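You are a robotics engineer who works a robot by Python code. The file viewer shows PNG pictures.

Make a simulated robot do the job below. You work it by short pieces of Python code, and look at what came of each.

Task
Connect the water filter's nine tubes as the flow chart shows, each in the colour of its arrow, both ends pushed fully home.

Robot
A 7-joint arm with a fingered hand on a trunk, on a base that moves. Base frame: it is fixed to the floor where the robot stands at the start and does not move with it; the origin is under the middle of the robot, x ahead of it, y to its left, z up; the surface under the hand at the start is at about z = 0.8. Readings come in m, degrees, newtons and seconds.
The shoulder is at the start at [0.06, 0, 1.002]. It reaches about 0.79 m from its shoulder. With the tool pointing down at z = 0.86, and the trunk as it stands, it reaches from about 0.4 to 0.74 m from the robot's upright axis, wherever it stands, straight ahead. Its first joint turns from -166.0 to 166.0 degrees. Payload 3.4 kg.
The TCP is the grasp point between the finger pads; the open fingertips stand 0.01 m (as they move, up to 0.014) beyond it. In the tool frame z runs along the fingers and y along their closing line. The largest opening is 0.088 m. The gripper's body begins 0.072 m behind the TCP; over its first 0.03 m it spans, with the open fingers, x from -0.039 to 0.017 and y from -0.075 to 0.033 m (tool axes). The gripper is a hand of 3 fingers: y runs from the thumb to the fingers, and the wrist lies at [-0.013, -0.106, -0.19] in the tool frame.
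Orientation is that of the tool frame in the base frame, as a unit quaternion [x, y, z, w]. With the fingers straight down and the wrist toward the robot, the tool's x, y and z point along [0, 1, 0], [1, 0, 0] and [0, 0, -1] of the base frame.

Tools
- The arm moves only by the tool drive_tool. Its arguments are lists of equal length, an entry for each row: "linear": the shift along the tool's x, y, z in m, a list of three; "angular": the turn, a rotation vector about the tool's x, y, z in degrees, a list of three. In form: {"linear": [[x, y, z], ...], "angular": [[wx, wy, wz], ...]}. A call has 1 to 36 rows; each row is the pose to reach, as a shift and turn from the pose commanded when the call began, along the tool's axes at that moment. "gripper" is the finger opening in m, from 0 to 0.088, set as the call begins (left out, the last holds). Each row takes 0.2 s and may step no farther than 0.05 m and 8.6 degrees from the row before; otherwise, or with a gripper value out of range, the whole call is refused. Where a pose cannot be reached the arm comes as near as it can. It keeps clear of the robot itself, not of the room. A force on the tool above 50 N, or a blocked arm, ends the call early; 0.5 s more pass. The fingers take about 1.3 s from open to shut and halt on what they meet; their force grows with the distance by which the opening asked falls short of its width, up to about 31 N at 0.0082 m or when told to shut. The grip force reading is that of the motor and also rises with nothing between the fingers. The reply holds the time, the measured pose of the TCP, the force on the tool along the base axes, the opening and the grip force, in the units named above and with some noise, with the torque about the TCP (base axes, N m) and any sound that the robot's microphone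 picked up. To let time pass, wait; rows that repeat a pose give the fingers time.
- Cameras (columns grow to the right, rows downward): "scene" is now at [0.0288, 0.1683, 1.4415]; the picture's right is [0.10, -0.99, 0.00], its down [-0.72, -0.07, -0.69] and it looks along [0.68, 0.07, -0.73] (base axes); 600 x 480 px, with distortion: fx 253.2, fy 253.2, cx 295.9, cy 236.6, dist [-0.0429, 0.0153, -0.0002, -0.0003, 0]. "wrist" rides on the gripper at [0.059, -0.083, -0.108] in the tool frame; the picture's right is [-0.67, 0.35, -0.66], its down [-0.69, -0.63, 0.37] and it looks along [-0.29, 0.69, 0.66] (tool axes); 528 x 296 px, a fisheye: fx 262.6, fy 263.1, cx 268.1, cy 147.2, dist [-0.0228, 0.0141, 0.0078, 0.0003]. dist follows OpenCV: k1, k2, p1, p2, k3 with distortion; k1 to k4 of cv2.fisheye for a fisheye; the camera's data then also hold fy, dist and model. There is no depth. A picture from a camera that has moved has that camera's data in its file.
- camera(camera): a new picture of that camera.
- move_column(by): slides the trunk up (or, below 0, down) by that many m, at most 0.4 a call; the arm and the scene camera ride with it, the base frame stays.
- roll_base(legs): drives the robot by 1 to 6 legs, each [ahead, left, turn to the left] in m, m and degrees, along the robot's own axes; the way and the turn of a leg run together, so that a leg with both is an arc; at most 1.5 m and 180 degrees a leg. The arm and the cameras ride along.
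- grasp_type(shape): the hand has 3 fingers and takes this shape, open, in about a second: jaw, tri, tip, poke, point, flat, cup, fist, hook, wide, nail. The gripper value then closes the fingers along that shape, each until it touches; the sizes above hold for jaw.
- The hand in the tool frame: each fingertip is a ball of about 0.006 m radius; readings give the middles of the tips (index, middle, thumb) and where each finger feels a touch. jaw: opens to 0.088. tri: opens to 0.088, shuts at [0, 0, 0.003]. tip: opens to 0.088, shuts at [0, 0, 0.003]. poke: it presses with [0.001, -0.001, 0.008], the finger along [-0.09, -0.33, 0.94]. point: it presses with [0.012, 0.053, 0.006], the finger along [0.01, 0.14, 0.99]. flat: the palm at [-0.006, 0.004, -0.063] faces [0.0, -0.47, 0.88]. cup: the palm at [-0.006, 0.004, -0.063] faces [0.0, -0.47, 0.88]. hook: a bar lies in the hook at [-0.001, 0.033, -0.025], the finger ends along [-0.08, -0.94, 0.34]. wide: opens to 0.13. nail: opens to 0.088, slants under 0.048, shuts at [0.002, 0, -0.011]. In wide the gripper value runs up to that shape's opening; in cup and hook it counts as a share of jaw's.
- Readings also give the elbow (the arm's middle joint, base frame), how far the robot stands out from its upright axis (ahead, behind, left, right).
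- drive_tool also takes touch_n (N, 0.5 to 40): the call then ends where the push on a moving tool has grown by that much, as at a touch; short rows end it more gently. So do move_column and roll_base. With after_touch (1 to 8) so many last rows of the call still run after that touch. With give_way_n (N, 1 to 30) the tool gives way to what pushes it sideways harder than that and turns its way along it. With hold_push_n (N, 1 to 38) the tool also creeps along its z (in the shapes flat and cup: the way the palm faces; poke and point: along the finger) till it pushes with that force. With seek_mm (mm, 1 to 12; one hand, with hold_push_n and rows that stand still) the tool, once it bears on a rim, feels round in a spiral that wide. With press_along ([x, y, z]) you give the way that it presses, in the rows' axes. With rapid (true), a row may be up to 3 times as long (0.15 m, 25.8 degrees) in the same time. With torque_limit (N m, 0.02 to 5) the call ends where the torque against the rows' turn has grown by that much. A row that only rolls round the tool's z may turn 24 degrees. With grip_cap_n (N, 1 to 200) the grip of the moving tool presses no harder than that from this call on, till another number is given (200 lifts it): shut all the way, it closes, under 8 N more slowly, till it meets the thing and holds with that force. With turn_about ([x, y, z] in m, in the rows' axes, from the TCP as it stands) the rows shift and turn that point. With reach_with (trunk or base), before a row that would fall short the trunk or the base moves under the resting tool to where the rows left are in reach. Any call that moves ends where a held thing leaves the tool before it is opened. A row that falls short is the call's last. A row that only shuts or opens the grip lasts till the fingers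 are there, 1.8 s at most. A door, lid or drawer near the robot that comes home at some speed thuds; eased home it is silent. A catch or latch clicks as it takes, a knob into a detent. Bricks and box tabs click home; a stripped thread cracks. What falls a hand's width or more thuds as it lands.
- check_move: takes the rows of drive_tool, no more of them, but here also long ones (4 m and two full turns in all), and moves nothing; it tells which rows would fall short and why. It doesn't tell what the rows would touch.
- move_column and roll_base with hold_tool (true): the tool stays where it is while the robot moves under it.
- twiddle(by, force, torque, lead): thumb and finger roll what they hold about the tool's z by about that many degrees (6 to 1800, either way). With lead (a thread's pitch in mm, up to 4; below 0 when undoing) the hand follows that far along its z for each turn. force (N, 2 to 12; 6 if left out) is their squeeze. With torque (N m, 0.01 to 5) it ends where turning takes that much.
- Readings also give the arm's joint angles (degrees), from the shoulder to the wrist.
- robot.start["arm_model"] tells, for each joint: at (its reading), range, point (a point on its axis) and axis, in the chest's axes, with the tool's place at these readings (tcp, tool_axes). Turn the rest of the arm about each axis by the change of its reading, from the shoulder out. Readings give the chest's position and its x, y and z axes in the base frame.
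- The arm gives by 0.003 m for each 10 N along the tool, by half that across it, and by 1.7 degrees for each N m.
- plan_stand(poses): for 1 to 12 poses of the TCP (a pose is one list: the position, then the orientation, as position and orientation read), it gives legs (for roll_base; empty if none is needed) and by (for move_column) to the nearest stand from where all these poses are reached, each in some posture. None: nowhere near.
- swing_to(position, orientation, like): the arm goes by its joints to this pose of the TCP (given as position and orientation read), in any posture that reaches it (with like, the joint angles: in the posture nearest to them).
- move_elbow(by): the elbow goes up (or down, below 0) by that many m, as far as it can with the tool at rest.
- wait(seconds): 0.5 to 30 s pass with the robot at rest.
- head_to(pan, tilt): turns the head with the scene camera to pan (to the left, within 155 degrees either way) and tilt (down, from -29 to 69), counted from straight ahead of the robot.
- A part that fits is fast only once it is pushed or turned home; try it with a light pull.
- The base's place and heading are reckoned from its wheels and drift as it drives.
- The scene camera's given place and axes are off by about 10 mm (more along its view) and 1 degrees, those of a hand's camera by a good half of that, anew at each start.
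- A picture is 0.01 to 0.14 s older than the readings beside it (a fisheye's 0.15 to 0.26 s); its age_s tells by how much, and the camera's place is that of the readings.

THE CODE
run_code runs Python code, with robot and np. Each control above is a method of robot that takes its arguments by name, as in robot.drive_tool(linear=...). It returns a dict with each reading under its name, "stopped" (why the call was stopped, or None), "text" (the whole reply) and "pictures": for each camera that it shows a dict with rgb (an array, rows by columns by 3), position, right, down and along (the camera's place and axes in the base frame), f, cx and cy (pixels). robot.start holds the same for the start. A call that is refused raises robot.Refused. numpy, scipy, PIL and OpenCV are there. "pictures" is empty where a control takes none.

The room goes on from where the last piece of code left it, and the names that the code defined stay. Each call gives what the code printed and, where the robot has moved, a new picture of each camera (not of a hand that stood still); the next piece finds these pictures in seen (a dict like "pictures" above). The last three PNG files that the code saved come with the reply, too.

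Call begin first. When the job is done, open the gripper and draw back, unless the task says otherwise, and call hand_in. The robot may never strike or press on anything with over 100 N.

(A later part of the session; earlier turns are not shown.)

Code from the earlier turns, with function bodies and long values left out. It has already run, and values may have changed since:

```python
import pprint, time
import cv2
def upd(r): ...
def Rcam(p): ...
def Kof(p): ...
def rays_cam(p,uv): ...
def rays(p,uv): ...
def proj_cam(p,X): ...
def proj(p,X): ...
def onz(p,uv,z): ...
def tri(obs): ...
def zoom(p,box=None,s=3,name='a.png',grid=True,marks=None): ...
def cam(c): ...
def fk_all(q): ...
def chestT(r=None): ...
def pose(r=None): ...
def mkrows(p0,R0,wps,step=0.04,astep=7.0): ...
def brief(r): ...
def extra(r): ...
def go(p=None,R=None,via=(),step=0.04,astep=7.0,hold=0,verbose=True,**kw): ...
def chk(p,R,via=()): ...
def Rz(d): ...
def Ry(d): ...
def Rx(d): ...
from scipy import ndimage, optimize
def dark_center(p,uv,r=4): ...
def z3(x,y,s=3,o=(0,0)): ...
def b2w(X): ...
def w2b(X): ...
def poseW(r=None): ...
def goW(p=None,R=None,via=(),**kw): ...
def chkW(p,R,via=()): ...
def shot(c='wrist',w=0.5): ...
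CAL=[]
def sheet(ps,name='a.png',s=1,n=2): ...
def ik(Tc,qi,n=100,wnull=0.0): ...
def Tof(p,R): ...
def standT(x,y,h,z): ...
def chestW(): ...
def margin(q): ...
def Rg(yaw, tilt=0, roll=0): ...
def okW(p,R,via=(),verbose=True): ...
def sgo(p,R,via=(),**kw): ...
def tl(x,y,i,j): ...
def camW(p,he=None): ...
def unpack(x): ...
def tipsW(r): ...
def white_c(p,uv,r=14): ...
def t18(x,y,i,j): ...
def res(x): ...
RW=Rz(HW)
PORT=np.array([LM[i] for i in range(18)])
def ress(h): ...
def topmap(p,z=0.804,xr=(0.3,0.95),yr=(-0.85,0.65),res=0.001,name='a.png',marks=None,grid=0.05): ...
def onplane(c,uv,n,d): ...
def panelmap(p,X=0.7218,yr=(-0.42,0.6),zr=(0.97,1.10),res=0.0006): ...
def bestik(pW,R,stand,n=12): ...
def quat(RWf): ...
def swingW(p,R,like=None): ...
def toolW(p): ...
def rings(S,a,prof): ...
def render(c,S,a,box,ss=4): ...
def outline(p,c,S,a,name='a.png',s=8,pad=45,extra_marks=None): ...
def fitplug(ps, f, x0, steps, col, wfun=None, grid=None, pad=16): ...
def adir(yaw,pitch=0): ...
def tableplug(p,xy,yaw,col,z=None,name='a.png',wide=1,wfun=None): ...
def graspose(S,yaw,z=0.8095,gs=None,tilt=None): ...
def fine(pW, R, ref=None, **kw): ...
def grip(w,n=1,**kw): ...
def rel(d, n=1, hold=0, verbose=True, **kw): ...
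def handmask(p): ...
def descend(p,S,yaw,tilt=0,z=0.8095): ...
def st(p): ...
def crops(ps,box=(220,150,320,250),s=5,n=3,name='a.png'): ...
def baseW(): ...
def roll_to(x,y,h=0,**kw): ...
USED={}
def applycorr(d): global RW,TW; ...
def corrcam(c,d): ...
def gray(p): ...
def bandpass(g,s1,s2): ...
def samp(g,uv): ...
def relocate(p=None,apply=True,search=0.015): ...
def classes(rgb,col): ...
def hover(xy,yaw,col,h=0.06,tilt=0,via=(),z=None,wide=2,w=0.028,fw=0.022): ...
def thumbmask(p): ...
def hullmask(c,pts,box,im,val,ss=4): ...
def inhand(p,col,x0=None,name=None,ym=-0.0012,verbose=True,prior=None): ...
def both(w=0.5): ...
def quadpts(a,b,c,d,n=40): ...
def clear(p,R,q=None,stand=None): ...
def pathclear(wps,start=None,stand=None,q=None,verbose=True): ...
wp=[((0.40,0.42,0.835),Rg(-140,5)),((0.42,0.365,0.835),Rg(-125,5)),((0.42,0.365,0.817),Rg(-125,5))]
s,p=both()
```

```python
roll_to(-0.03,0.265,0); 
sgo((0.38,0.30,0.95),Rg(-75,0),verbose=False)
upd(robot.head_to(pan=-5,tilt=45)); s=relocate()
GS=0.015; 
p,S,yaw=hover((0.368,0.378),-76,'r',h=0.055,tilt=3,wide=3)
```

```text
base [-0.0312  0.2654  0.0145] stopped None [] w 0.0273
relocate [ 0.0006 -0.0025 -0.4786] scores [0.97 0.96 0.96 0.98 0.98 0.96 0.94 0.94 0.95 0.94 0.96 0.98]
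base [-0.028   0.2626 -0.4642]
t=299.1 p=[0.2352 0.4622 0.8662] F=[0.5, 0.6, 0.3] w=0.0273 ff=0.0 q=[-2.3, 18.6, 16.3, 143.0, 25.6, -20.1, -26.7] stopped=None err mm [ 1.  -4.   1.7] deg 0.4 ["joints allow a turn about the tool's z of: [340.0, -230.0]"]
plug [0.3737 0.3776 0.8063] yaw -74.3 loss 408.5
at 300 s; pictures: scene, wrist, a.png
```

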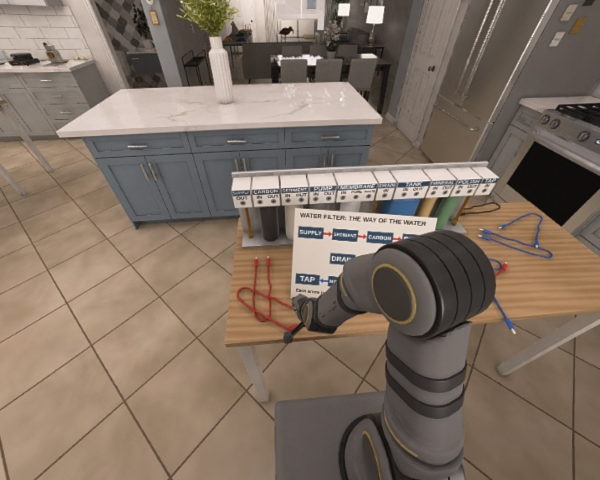

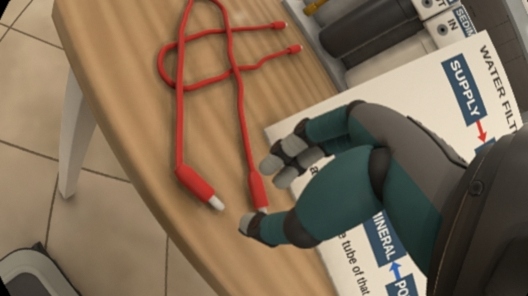

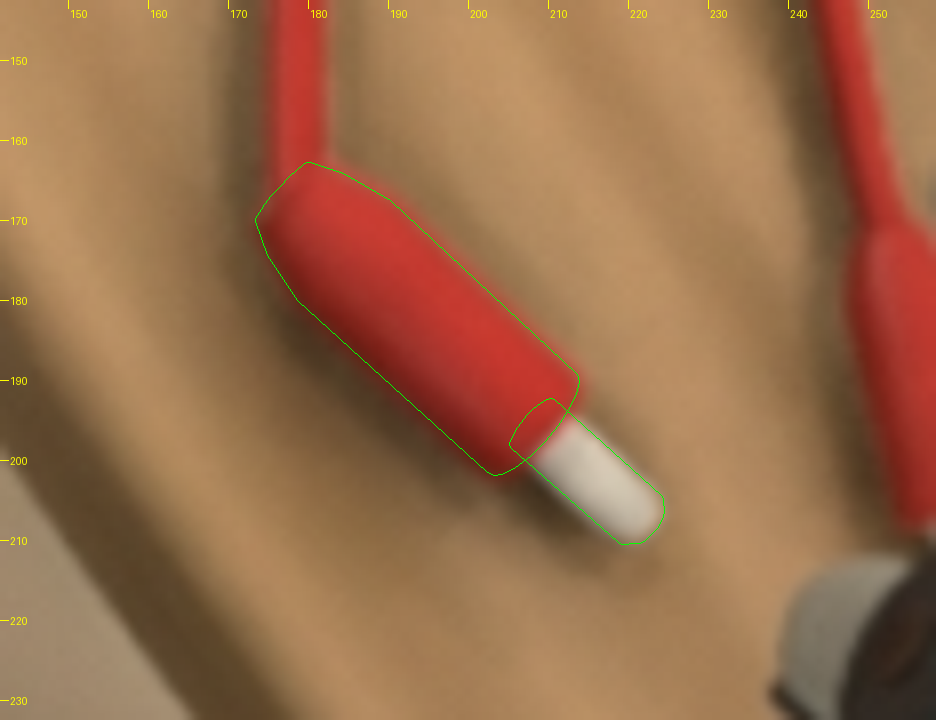

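```python
def rectpatch(c,g,ctr,half=0.014,res=0.0004):
    t=np.arange(-half,half+1e-9,res); ZZ,YY=np.meshgrid(t,t,indexing='ij')
    P=np.c_[np.full(ZZ.size,ctr[0]),ctr[1]+YY.ravel(),ctr[2]+ZZ.ravel()]
    return samp(g,proj(c,P)).reshape(ZZ.shape),YY,ZZ
def findring(c,g,ctr,search=0.008):
    v,YY,ZZ=rectpatch(c,g,ctr,half=0.0132+search)
    if np.isnan(v).any(): 
        if np.isnan(v).mean()>0.15: return None
        v=np.where(np.isnan(v),np.nanmax(v),v)
    t=np.arange(-33,34)*0.0004; rr=np.hypot(*np.meshgrid(t,t))
    T=0.4+0.6/(1+np.exp(-(rr-0.009)/0.0007))-0.2/(1+np.exp((rr-0.0033)/0.0007))
    m=cv2.matchTemplate(v.astype(np.float32),T.astype(np.float32),cv2.TM_CCOEFF_NORMED,mask=(rr<0.0128).astype(np.float32))
    m=np.nan_to_num(m); i,j=np.unravel_index(m.argmax(),m.shape)
    if i in(0,m.shape[0]-1) or j in(0,m.shape[1]-1): return None
    di=0.5*(m[i-1,j]-m[i+1,j])/(m[i-1,j]-2*m[i,j]+m[i+1,j]); dj=0.5*(m[i,j-1]-m[i,j+1])/(m[i,j-1]-2*m[i,j]+m[i,j+1])
    return np.array([ctr[0],ctr[1]+YY[33,33]+(j+dj)*0.0004,ctr[2]+ZZ[33,33]+(i+di)*0.0004]),m[i,j]
def portfix(p,off=np.zeros(3),verbose=True,thr=0.86,maxd=0.32,search=0.008):
    # returns the offset of the panel from its nominal place, as this picture's camera sees it
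    c=camW(p); g=gray(p); obs=[]
    for i in range(18):
        if i in USED or np.linalg.norm(PORT[i]-c['position'])>maxd: continue
        u=proj(c,PORT[i]+off)[0]
        if not(5<u[0]<520 and 5<u[1]<290): continue
        f=findring(c,g,PORT[i]+off,search)
        if f is not None and f[1]>thr: obs.append((i,proj(c,f[0])[0],f[1]))
    if not obs: print('no ports seen'); return None,obs
    rs=lambda d: np.r_[np.concatenate([(proj(c,PORT[i]+d)[0]-uv)/0.25 for i,uv,_ in obs]),(d-off)/[0.004,0.004,0.0012]]
    o=optimize.least_squares(rs,off+1e-6,loss='soft_l1',x_scale=0.001)
    if verbose: print('  ports',[(i,round(float(sc),2)) for i,_,sc in obs],'offset mm',(o.x*1000).round(1),'res px %.2f'%(np.std(o.fun[:-3])*0.25))
    return o.x,obs
t=time.time()
for k in (5,6,7,8,9,11,12): portfix(CAL[k],maxd=0.45)
print(time.time()-t)
```

```text
ports [(7, 0.98), (8, 0.98), (9, 0.98), (10, 0.98)] offset mm [-0.1  0.1 -0.4] res px 0.04
  ports [(3, 0.98), (4, 0.98), (5, 0.98), (6, 0.98), (7, 0.99)] offset mm [ 0.7  0.1 -0.9] res px 0.07
  ports [(3, 0.98), (4, 0.98), (5, 0.99), (6, 0.98), (7, 0.98), (8, 0.98)] offset mm [ 1.3  0.2 -0.3] res px 0.06
  ports [(7, 0.98), (8, 0.98), (9, 0.98), (10, 0.98), (11, 0.98), (12, 0.98), (14, 0.98)] offset mm [ 0.3 -0.2 -0.7] res px 0.09
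  ports [(10, 0.98), (11, 0.98), (12, 0.98), (13, 0.98), (14, 0.98), (15, 0.98)] offset mm [ 1.  -0.2  0.1] res px 0.11
  ports [(12, 0.98), (13, 0.98), (14, 0.98), (15, 0.98), (16, 0.97)] offset mm [-0.3 -0.1  0.2] res px 0.09
  ports [(13, 0.97), (14, 0.99), (15, 0.98), (16, 0.98)] offset mm [-1.2 -0.1  0.1] res px 0.15
0.8842437267303467
at 300 s; pictures: none, as the robot has not moved
```

```python
descend(p,S,yaw,tilt=3)
r=grip(0.0,3,grip_cap_n=16,hold_push_n=3)
rel([0,0.005,0.03],3,verbose=False)
p=shot(); H=[inhand(p,'r',prior='nowhite')]
wp=[((0.42,0.43,0.97),Rg(-60,3)),((0.47,0.45,1.09),Rg(-20,8))]
r=sgo(*wp[-1],via=wp[:-1],step=0.025,astep=6)
s,p=both(); H.append(inhand(p,'r',prior='nowhite')); print(st(p))
sheet([h['im'] for h in H],n=2); zoom(s,(200,120,400,400),s=4,name='b.png');
```

```text
lateral err [ 2.5628 -2.161 ] h 0.011970261744164712
t=302.8 W=[0.3689 0.3947 0.8101] F=[-1.2 -1.2  1.2] w=0.0279 ff=0.0 ['touch: [[0.0096, 0.0203, 0.01], -, [0.0023, -0.0245, 0.0096]]', "stopped in row 6: the force on the tool changed by as much as was asked; the commanded pose now lies on the row's line, as far along as the tool got"]
t=304.4 p=[0.2277 0.4872 0.8112] F=[0.8, 0.5, 3.0] w=0.0087 ff=16.2 q=[-4.4, 34.7, 18.0, 137.1, 24.9, -30.4, -27.0] stopped=None [[0.0072, 0.0089, 0.0023], [-0.0058, 0.0093, 0.0036], [-0.0005, -0.012, 0.0014]] ['mean force: [-0.2, 0.38, 1.98]', 'touch: [[0.0074, 0.0058, 0.0055], [-0.0058, 0.006, 0.0031], [0.0, -0.0078, 0.0021]]', "joints allow a turn about the tool's z of: [330.0, -230.0]"]
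  in hand: shoulder -17.4 z 4.9 pitch(tip down +) -0.3 kink 42 tip [-33.4  -1.2   4.7] loss 63 t=306.0 w=0.0082 ff=16.0 tip
t=309.2 p=[0.304  0.5693 1.0918] F=[0.5, 0.4, -0.1] w=0.0079 ff=16.3 q=[-21.1, 13.0, -8.7, 95.5, 38.2, 50.3, -79.5] stopped=None err mm [-0.5 -3.3  1.8] deg 0.2 ['touch: [[0.0081, 0.005, 0.0029], [-0.0066, 0.0052, 0.0021], [0.0005, -0.0091, 0.0017]]', "joints allow a turn about the tool's z of: [30.0, -80.0]"]
  in hand: shoulder -17.7 z 5.5 pitch(tip down +) -1.3 kink -72 tip [-33.7  -1.2   4.7] loss 8 t=310.1 w=0.0076 ff=16.1 tip
t=310.1 w=0.0076 ff=16.1 tips=[[0.0081, 0.0081, 0.0025], [-0.0072, 0.0091, 0.0035], [0.0002, -0.0117, 0.0025]] ['mean force: [-0.01, 0.06, -0.21]', 'touch: [[0.0082, 0.0045, 0.0029], [-0.0066, 0.0054, 0.0031], [0.001, -0.0076, 0.0023]]']
at 312 s; pictures: scene, wrist, a.png, b.png
```

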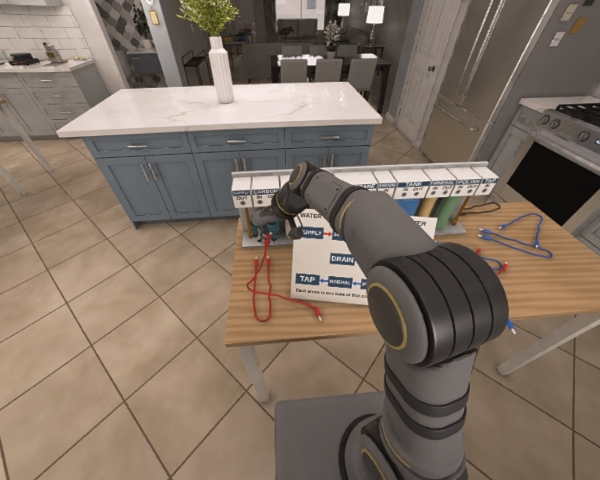

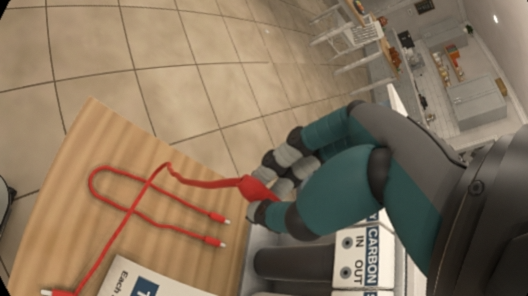

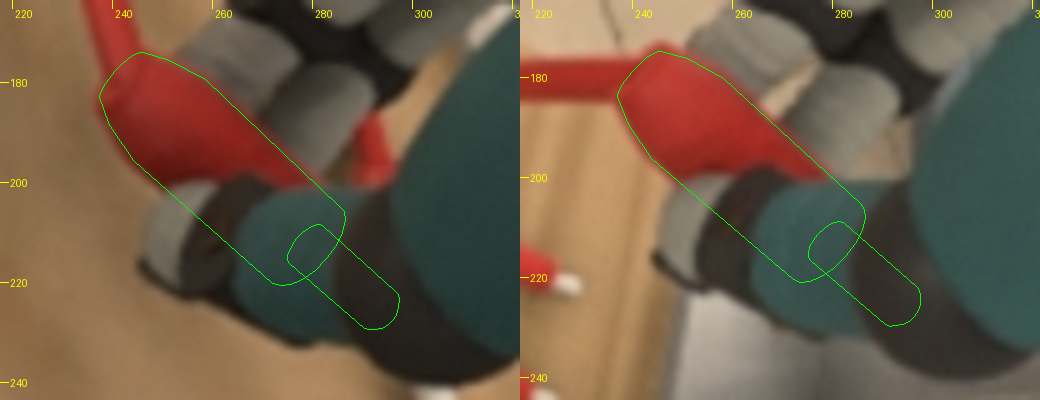

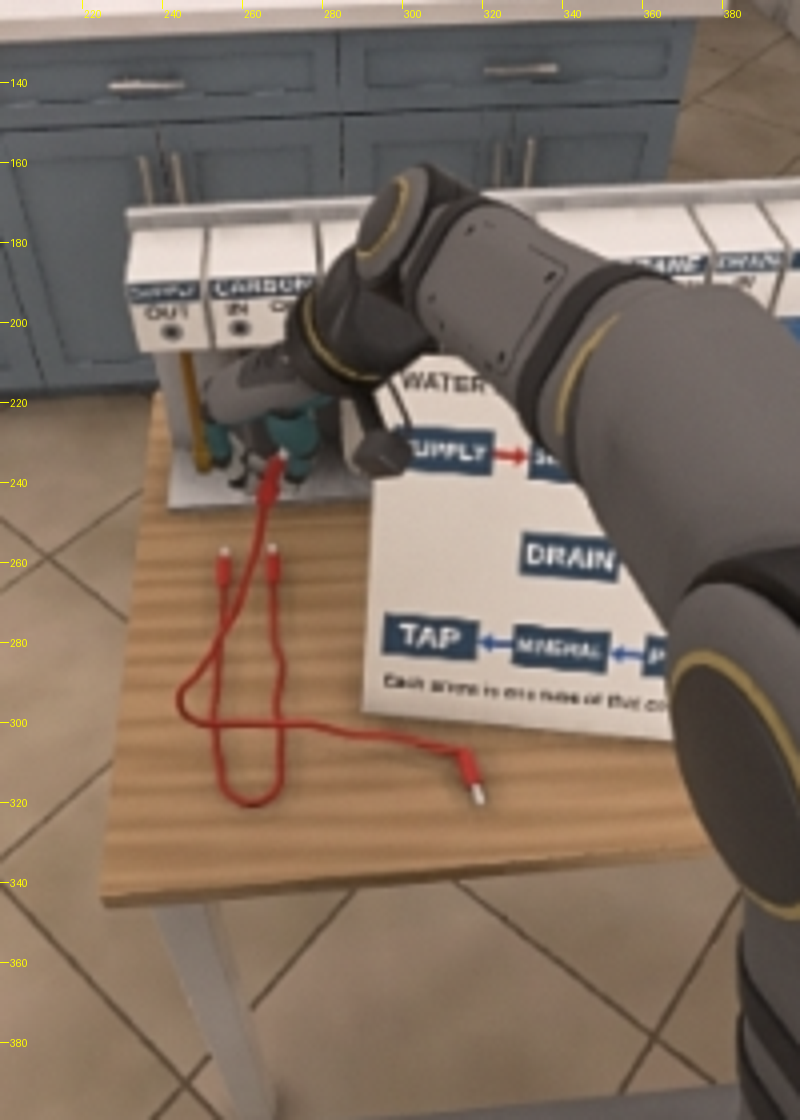

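```python
roll_to(0.145,0.262,0,touch_n=8)
def inspose(i,H_,gap,off=np.zeros(3),yaw=0):
    # tool pose that puts the stem's tip 'gap' before port i, with the plug level
    St,at=H_['S'],H_['a']; tilt=np.degrees(np.arcsin(at[2]))
    R=Rg(yaw,tilt); tip=St+at*0.016
    return PORT[i]+off-[gap,0,0]-R@tip,R
hh=dict(S=np.array([-0.017,-0.0016,0.0047]),a=np.array([-1,0,0.]))
pp,R=inspose(2,hh,0.022); print(pp)
wp=[((pp[0]-0.01,pp[1]+0.01,1.07),R),(pp,R)]
pathclear(wp)
r=sgo(pp,R,via=wp[:1],step=0.015,astep=5,hold=1)
s,p=both(); off,obs=portfix(p,search=0.01); H.append(inhand(p,'r',prior='nowhite',name='a.png',ym=-0.0016))
zoom(p,s=3,name='b.png',marks=proj(camW(p),PORT[:5]+off)); zoom(s,(180,120,400,400),s=4,name='c.png');
```

```text
base [0.1469 0.2619 0.2606] stopped None ['touch: [[0.0058, 0.0044, 0.0031], [-0.0075, 0.0052, 0.0027], [-0.001, -0.0086, 0.0019]]'] w 0.0086
[0.6668 0.4315 1.0275]
clear {'chart': (np.float64(0.043), 'thumb', [0.67, 0.43, 1.03]), 'filter': (np.float64(0.038), 'finger', [0.67, 0.43, 1.03]), 'table': (np.float64(0.233), 'thumb', [0.67, 0.43, 1.03])} ik err 0.000 margin 42 [-12.  34.  -7.  77.  44.  70. -99.]
t=321.0 p=[0.4965 0.6164 1.028 ] F=[1.2, 1.0, 0.5] w=0.0079 ff=15.7 q=[-11.2, 34.1, -5.4, 77.2, 42.9, 70.0, -98.7] stopped=None err mm [-0.6 -0.8  0.5] deg 0.3 ['touch: [[0.0063, 0.0048, 0.0028], [-0.0075, 0.0051, 0.0031], [-0.0009, -0.0093, 0.0015]]', "joints allow a turn about the tool's z of: [200.0, -50.0]"]
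no ports seen
  in hand: shoulder -19.9 z 5.1 pitch(tip down +) -0.9 kink -96 tip [-35.9  -1.6   4.5] loss 11 t=321.5 w=0.0083 ff=15.8 tip
Traceback (most recent call last):
  File "code53", line 14, in <module>
    zoom(p,s=3,name='b.png',marks=proj(camW(p),PORT[:5]+off)); zoom(s,(180,120,400,400),s=4,name='c.png');
                                               ~~~~~~~~^~~~
TypeError: unsupported operand type(s) for +: 'float' and 'NoneType'
at 322 s; pictures: scene, wrist, a.png
```

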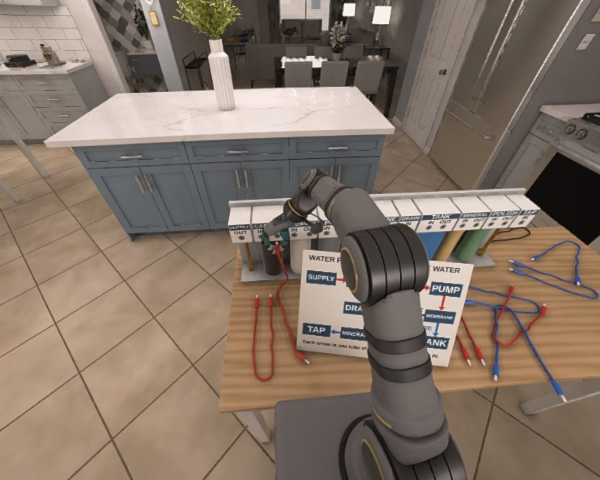

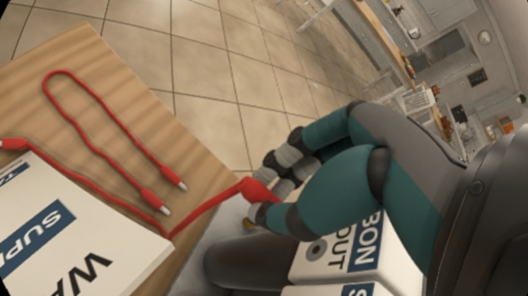

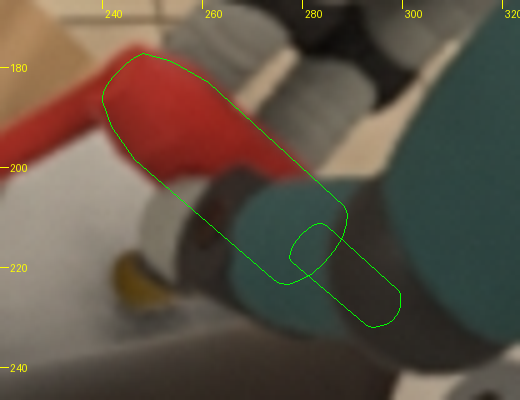

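```python
rel([-0.012,0,0],2,hold=1)
p=shot(); off,obs=portfix(p,search=0.01,thr=0.8)
H.append(inhand(p,'r',prior='nowhite',name='a.png',ym=-0.0016)); print(st(p))
zoom(p,(200,150,420,296),s=6,name='b.png',marks=proj(camW(p),PORT[:5]+(0 if off is None else off)));
```

```text
t=322.4 W=[0.6547 0.4313 1.0287] F=[-0.8  0.3  0.1] w=0.0083 ff=16.2 ['touch: [[0.007, 0.0037, 0.0032], [-0.0088, 0.0051, 0.003], [-0.0013, -0.009, 0.0022]]']
  ports [(2, 0.97)] offset mm [ 3.5 -3.   0.1] res px 0.00
  in hand: shoulder -19.5 z 4.8 pitch(tip down +) -1.2 kink -97 tip [-35.5  -1.6   4.1] loss 9 t=322.9 w=0.0081 ff=15.7 tip
t=322.9 w=0.0081 ff=15.7 tips=[[0.0069, 0.0081, 0.0024], [-0.0071, 0.0087, 0.0028], [-0.0005, -0.012, 0.002]] ['mean force: [0.35, 0.16, 0.0]', 'touch: [[0.0064, 0.0048, 0.003], [-0.0078, 0.0055, 0.0034], [-0.0008, -0.0091, 0.002]]']
at 323 s; pictures: scene, wrist, a.png, b.png
```

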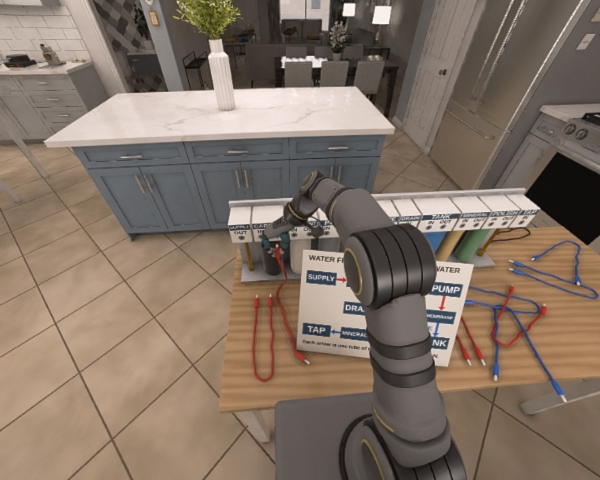

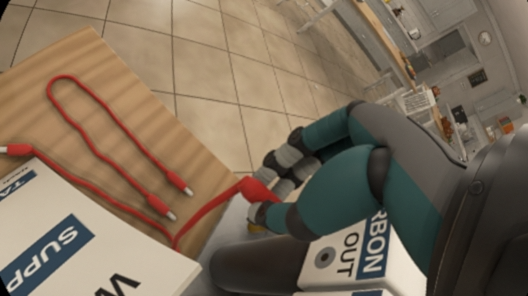

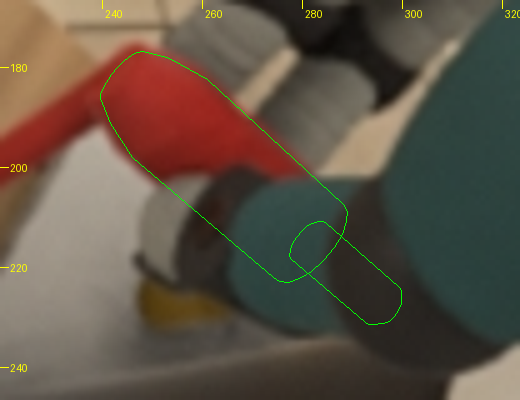

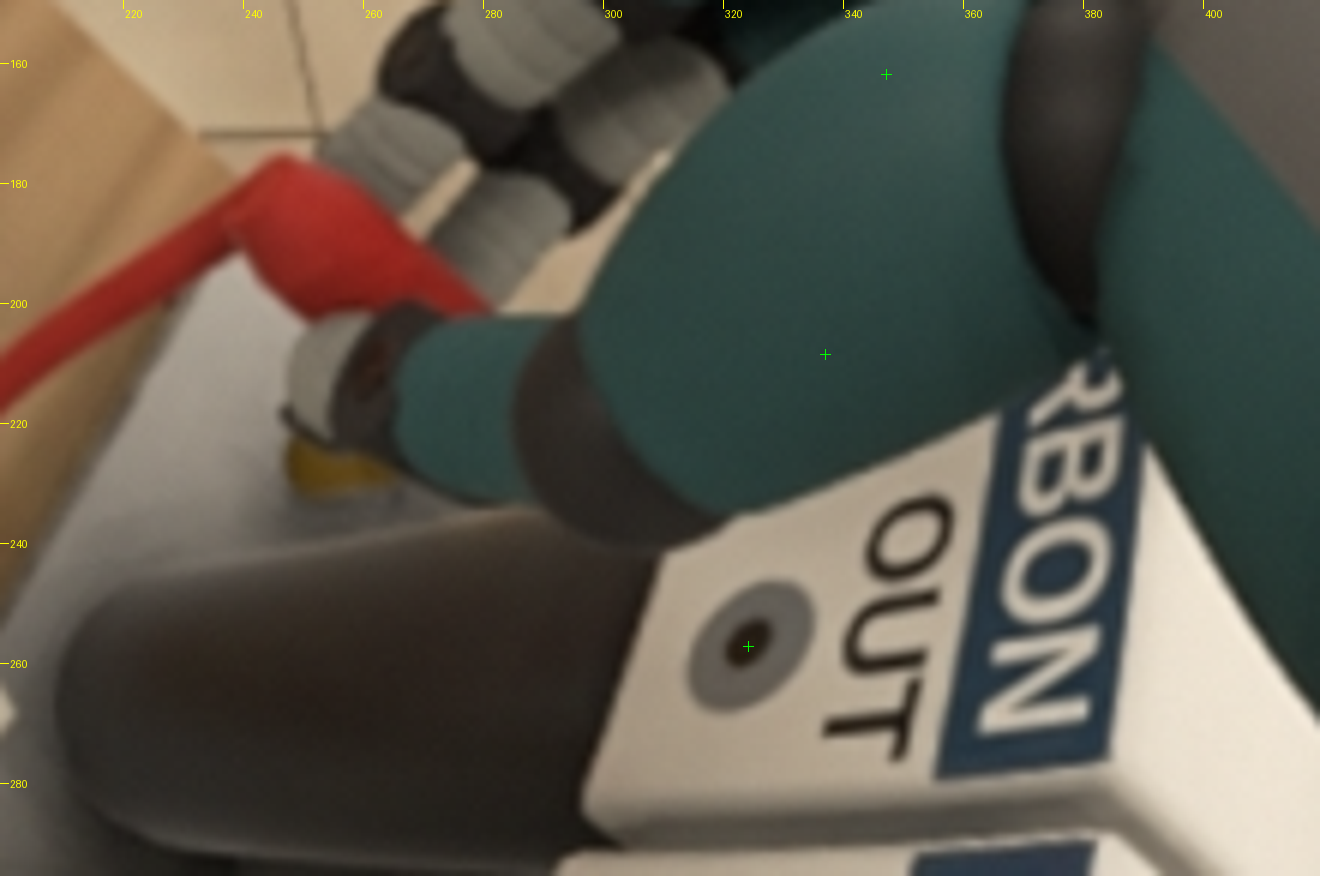

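```python
hh=dict(S=np.array([-0.0185,-0.0023,0.0037]),a=np.array([-1,0,0.]))
def tipW(p,hh): 
    pt,Rt=toolW(p); return pt+Rt@(hh['S']+hh['a']*0.016)
def report(p,i,hh,off):
    t=tipW(p,hh)-(PORT[i]+off); pr,Rr=poseW(p['r']); t2=pr+Rr@(hh['S']+hh['a']*0.016)-(PORT[i]+off)
    mf=[l for l in extra(p['r']) if l.startswith('mean')]
    F=np.array(p['r']['mean force'])@RW if 'mean force' in p['r'] else None
    print('  tip-port mm cam',(t*1000).round(1),'read',(t2*1000).round(1),'F',None if F is None else F.round(1),st(p)[:28]); return t
e=report(p,2,hh,off)
rel([-0.005-e[0],-e[1],-e[2]],3,hold=1)
p=shot(); e=report(p,2,hh,off)
r=rel([0.016,-e[1]*0.5,-e[2]*0.5],12,touch_n=2.0)
p=shot(); e=report(p,2,hh,off); print(extra(p['r']))
H.append(inhand(p,'r',prior='nowhite',name='a.png',ym=-0.0023))
zoom(p,(200,150,420,296),s=6,name='b.png',marks=proj(camW(p),PORT[:5]+off));
```

```text
tip-port mm cam [-35.    2.5   0.9] read [-36.2   2.2   1.7] F [0.4 0.  0. ] t=322.9 w=0.0081 ff=15.7 tip
t=324.0 W=[0.6844 0.4291 1.0276] F=[-0.   0.3 -0.3] w=0.0081 ff=15.9 ['touch: [[0.0072, 0.0057, 0.0029], [-0.0084, 0.0052, 0.003], [-0.0014, -0.0095, 0.0021]]']
  tip-port mm cam [-5.7 -0.6  1.4] read [-6.4 -0.1  0.7] F [-0.3  0.1 -0.6] t=324.5 w=0.0081 ff=16.6 tip
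t=327.5 W=[0.6987 0.4298 1.0264] F=[1.2 1.9 0.5] w=0.0071 ff=16.3 ['touch: [[0.008, 0.0036, 0.0028], [-0.008, 0.0063, 0.0024], [-0.0012, -0.0094, 0.0015]]', "stopped in row 12: the force on the tool changed by as much as was asked; the commanded pose now lies on the row's line, as far along as the tool got"]
  tip-port mm cam [ 7.1 -1.6 -0.5] read [ 7.7  0.3 -0.1] F [ 0.8  1.2 -0.4] t=328.0 w=0.0071 ff=15.9 tip
['mean force: [0.4, 1.44, -0.37]', 'touch: [[0.0067, 0.005, 0.003], [-0.009, 0.0063, 0.0029], [-0.0011, -0.0092, 0.0017]]']
  in hand: shoulder -19.4 z 4.7 pitch(tip down +) -4.3 kink -88 tip [-35.3  -2.3   2.1] loss 15 t=328.0 w=0.0071 ff=15.9 tip
at 328 s; pictures: scene, wrist, a.png, b.png
```

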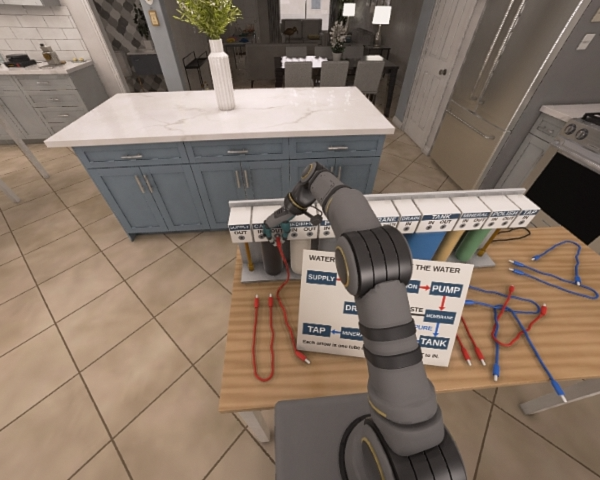

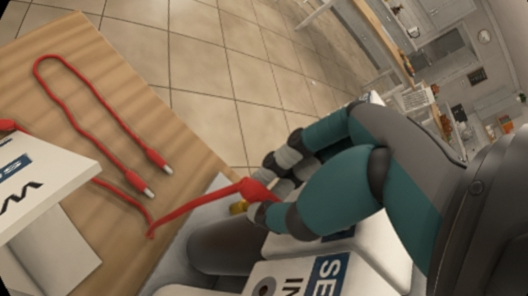

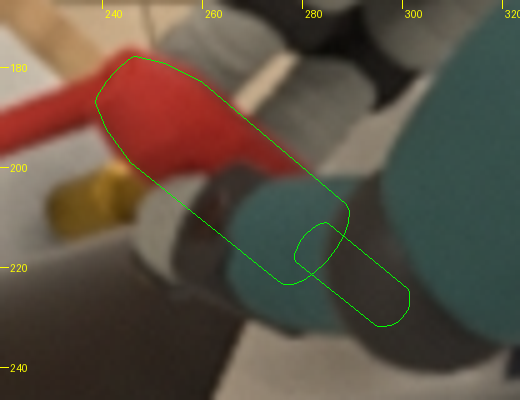

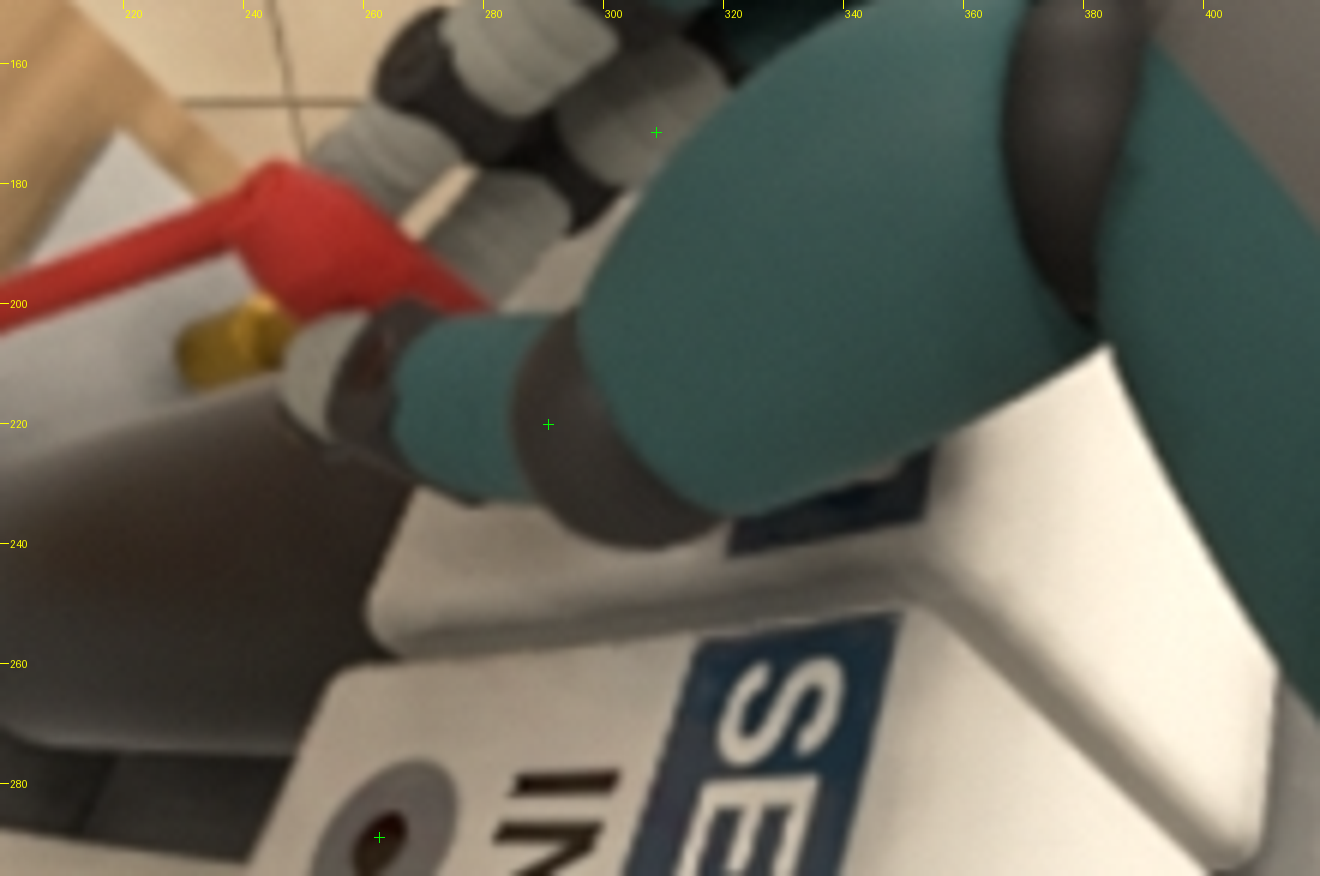

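```python
def Fm(r): return np.array(r['mean force'] if 'mean force' in r else r['wrist_force'])@RW
def depth(hh,i,off):
    pr,Rr=poseW(); return (pr+Rr@(hh['S']+hh['a']*0.016)-(PORT[i]+off))*1000
for k in range(8):
    r=rel([0.0015,0.0003 if k<2 else 0,0],1,hold=2,verbose=False)
    F=Fm(r); print(depth(hh,2,off).round(1),F.round(1),'w',r['width'],[l for l in extra(r) if l.startswith(('touch','heard','stop'))])
    if F[0]<-9: break
p=shot(); e=report(p,2,hh,off)
H.append(inhand(p,'r',prior='nowhite',name='a.png',ym=-0.0023))
s=shot('scene'); zoom(s,(230,190,330,270),s=10,name='b.png');
```

```text
[ 9.2  0.8 -0.7] [-2.6  0.8 -0.5] w 0.0071 ['touch: [[0.0066, 0.0046, 0.0037], [-0.0077, 0.0064, 0.0026], [0.0, -0.0095, 0.0033]]']
[ 9.4  1.6 -0.5] [-3.6  1.  -0.1] w 0.007 ['touch: [[0.0075, 0.0043, 0.0039], [-0.0077, 0.0051, 0.003], [-0.0006, -0.0082, 0.0028]]']
[10.3  1.   0.7] [-4.4  0.9 -0.4] w 0.0075 ['touch: [[0.0087, 0.0046, 0.0034], [-0.0076, 0.0045, 0.0025], [0.0007, -0.0092, 0.0023]]']
[10.8  1.4 -0.3] [-5.3  1.3 -0.4] w 0.0076 ['touch: [[0.0081, 0.005, 0.0021], [-0.0081, 0.0054, 0.0026], [0.0013, -0.0091, 0.0031]]']
[13.6  1.2 -0.2] [-5.1  0.5 -0.1] w 0.0077 ['touch: [[0.0074, 0.0048, 0.0032], [-0.0079, 0.0047, 0.0036], [0.001, -0.0089, 0.0018]]']
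[13.4  1.5 -0.1] [-7.9  1.5 -0.4] w 0.0075 ['touch: [[0.0062, 0.0048, 0.0036], [-0.0075, 0.0051, 0.0029], [0.0001, -0.0084, 0.0028]]']
[14.2  2.2 -0. ] [-10.2   1.1  -1.1] w 0.0075 ['touch: [[0.0071, 0.005, 0.0021], [-0.0083, 0.0053, 0.0022], [0.0013, -0.0081, 0.0028]]']
  tip-port mm cam [14.7  0.9  1.5] read [14.7  2.  -0.3] F [-9.   1.3 -1.6] t=333.7 w=0.0080 ff=16.3 tip
  in hand: shoulder -16.5 z 4.5 pitch(tip down +) 2.5 kink -91 tip [-32.5  -2.3   5.9] loss 10 t=333.7 w=0.0080 ff=16.3 tip
at 334 s; pictures: scene, wrist, a.png, b.png
```

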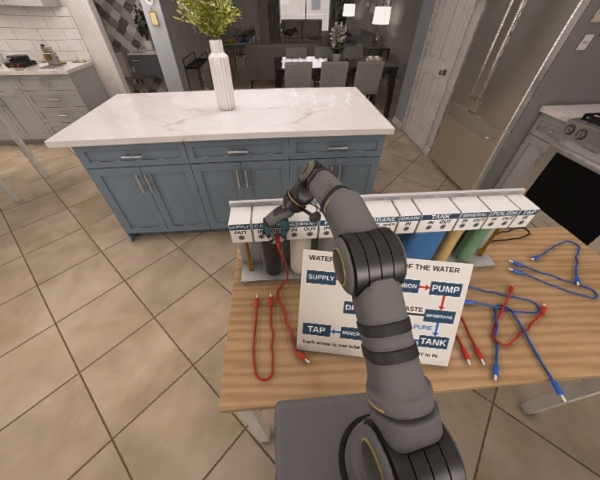

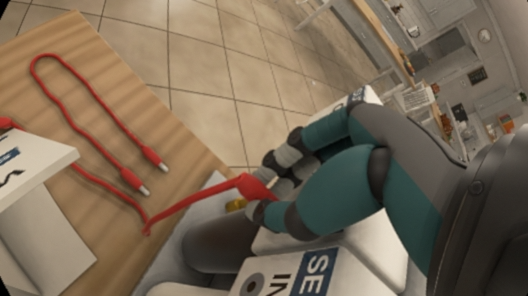

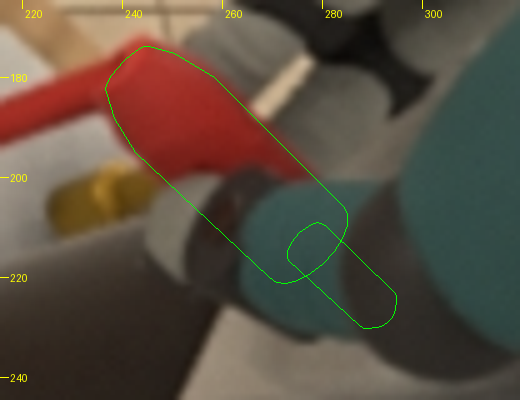

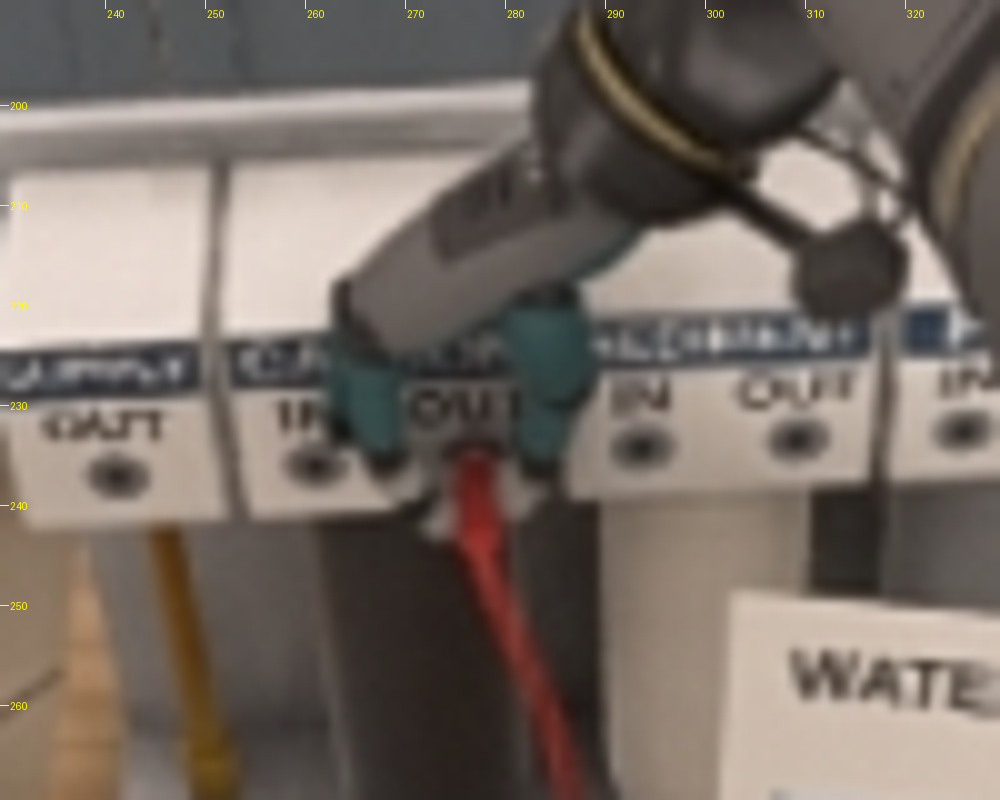

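```python
for k in range(6):
    r=rel([0.0012,-0.0002,0],1,hold=2,verbose=False,grip_cap_n=24)
    F=Fm(r); print(depth(hh,2,off).round(1),F.round(1),r['ft_torque'],'w',r['width'],[l for l in extra(r) if l.startswith(('touch','heard','stop'))])
    if F[0]<-15: break
p=shot(); e=report(p,2,hh,off)
H.append(inhand(p,'r',prior='nowhite',name='a.png',ym=-0.0023))
zoom(p,(200,150,420,296),s=6,name='b.png',marks=proj(camW(p),PORT[:5]+off));
```

```text
[14.4  0.9  0.4] [-11.5   2.2  -0.7] [0.01, 0.05, 0.06] w 0.0086 ['touch: [[0.0026, 0.0054, 0.003], [-0.0079, 0.0063, 0.0036], [0.0002, -0.008, 0.0022]]']
[15.1  3.  -0.6] [-9.7  1.6 -0.9] [0.04, 0.01, 0.04] w 0.0086 ['touch: [[-0.0002, 0.0058, 0.0029], [-0.0075, 0.0063, 0.0025], [-0.0001, -0.0091, 0.0012]]']
[16.8  2.1 -0.3] [-10.8   1.8  -0.7] [0.01, 0.04, 0.01] w 0.0081 ['touch: [[0.0008, 0.005, 0.0028], [-0.0086, 0.0058, 0.0033], [0.0002, -0.0081, 0.0021]]']
[17.6  1.7 -0.6] [-9.8  2.9 -0.8] [0.02, 0.0, -0.05] w 0.0071 ['touch: [[0.0072, 0.0046, 0.0029], [-0.0074, 0.0067, 0.003], [-0.0001, -0.0097, 0.0022]]']
[17.8  1.8 -0.4] [-12.5   1.5  -1.4] [-0.02, 0.04, -0.06] w 0.0071 ['touch: [[0.0077, 0.0046, 0.0031], [-0.0081, 0.0063, 0.003], [0.0, -0.0095, 0.0021]]']
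[18.8  1.8 -2.2] [-14.7   2.5   0.2] [0.02, -0.01, -0.07] w 0.0071 ['touch: [[0.0075, 0.0046, 0.0024], [-0.0078, 0.0058, 0.0022], [0.0001, -0.0084, 0.0022]]']
  tip-port mm cam [19.2  1.  -0.5] read [18.8  1.8 -2.3] F [-14.9   2.7   0. ] t=339.4 w=0.0077 ff=23.9 tip
  in hand: shoulder -14.2 z 4.4 pitch(tip down +) -2.3 kink -87 tip [-30.2  -2.3   3.2] loss 8 t=339.4 w=0.0077 ff=23.9 tip
at 339 s; pictures: scene, wrist, a.png, b.png
```

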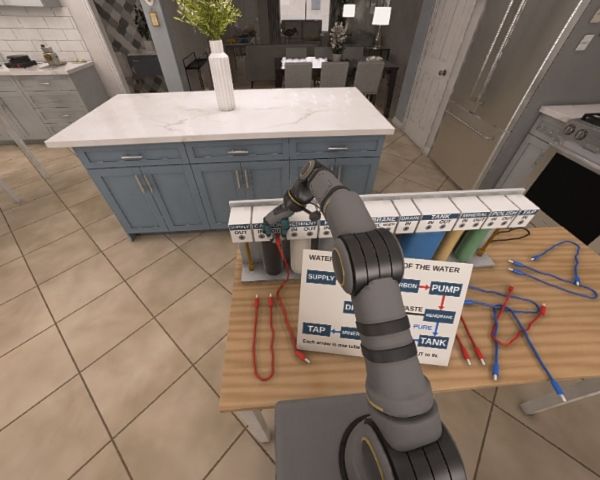

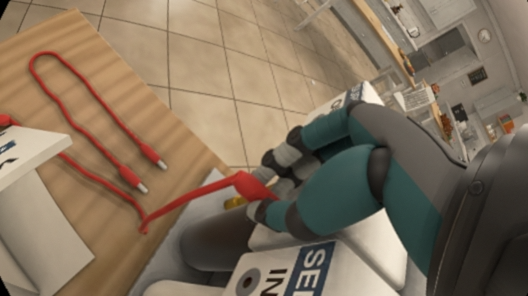

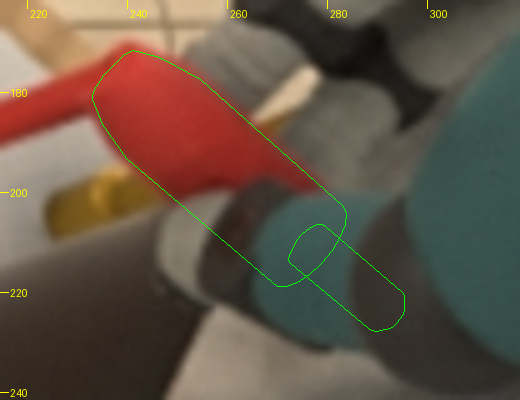

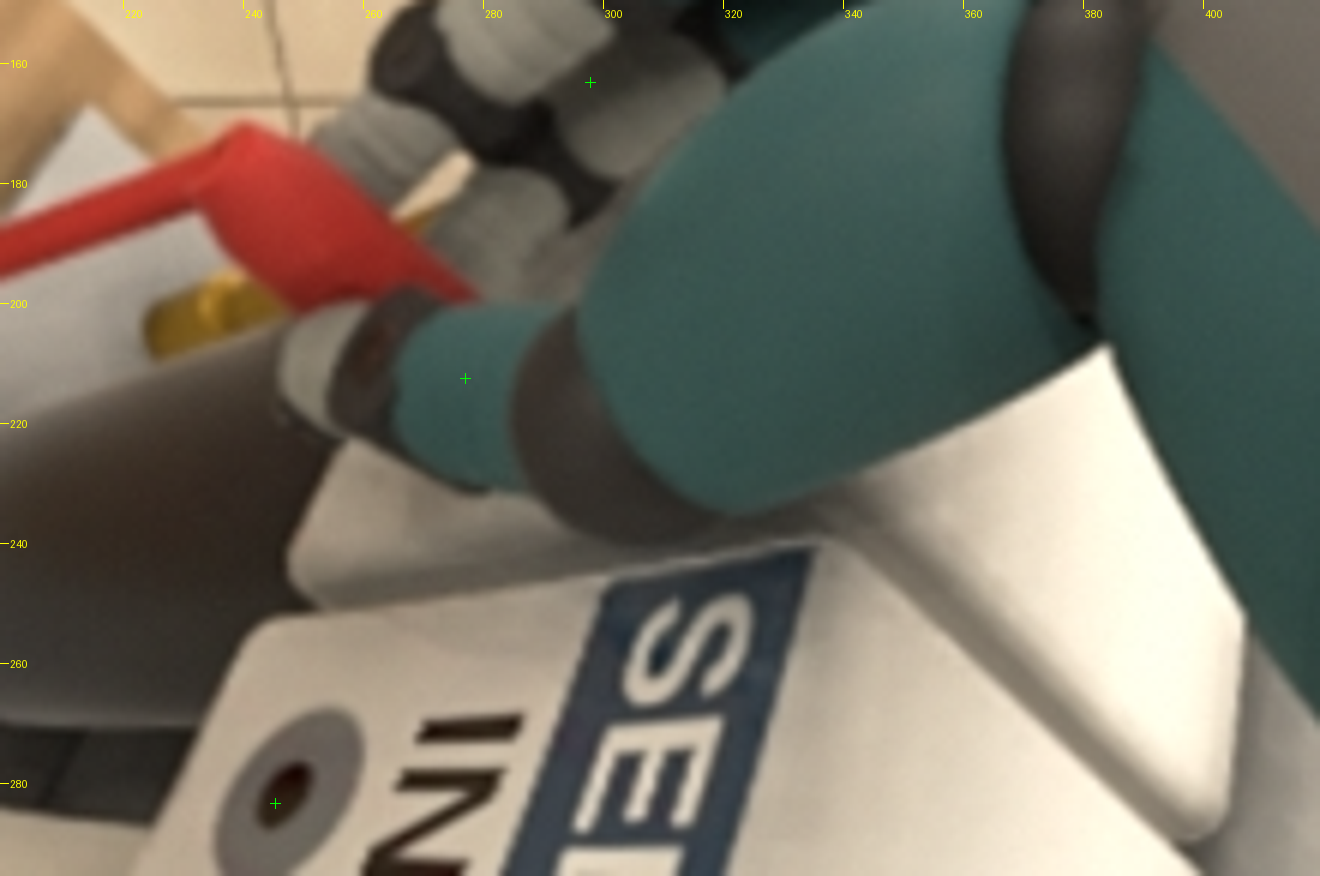

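```python
r=rel([-0.004,0,0],2,hold=2); 
grip(0.022,2)
rel([-0.005,0,0.035],4)
rel([-0.02,0.035,-0.005],3,hold=1)
p=shot(); 
zoom(p,(180,130,400,296),s=6,name='a.png',marks=proj(camW(p),PORT[:5]+off));
```

```text
t=340.3 W=[0.7088 0.4297 1.0255] F=[-6.   3.7 -0.1] w=0.0083 ff=23.6 ['mean force: [-8.24, 0.8, -1.51]', 'touch: [[0.007, 0.0046, 0.0035], [-0.0078, 0.0054, 0.0031], [-0.0011, -0.0078, 0.0024]]']
t=342.7 p=[0.5374 0.6289 1.0262] F=[-0.6, 0.3, -0.5] w=0.0229 ff=0.1 q=[-9.3, 45.2, -4.9, 59.5, 41.8, 75.6, -94.7] stopped=None [[0.0069, 0.0166, 0.0031], [-0.0078, 0.0168, 0.0032], [-0.0014, -0.0177, 0.0026]] ['mean force: [-1.77, 0.11, 0.2]', "joints allow a turn about the tool's z of: [180.0, -20.0]"]
t=344.0 W=[0.7067 0.4299 1.0611] F=[-0.1  0.1  0. ] w=0.0230 ff=0.1 []
t=345.1 W=[0.6861 0.4648 1.056 ] F=[-0.5 -0.5 -0.4] w=0.0230 ff=0.0 []
at 346 s; pictures: scene, wrist, a.png
```

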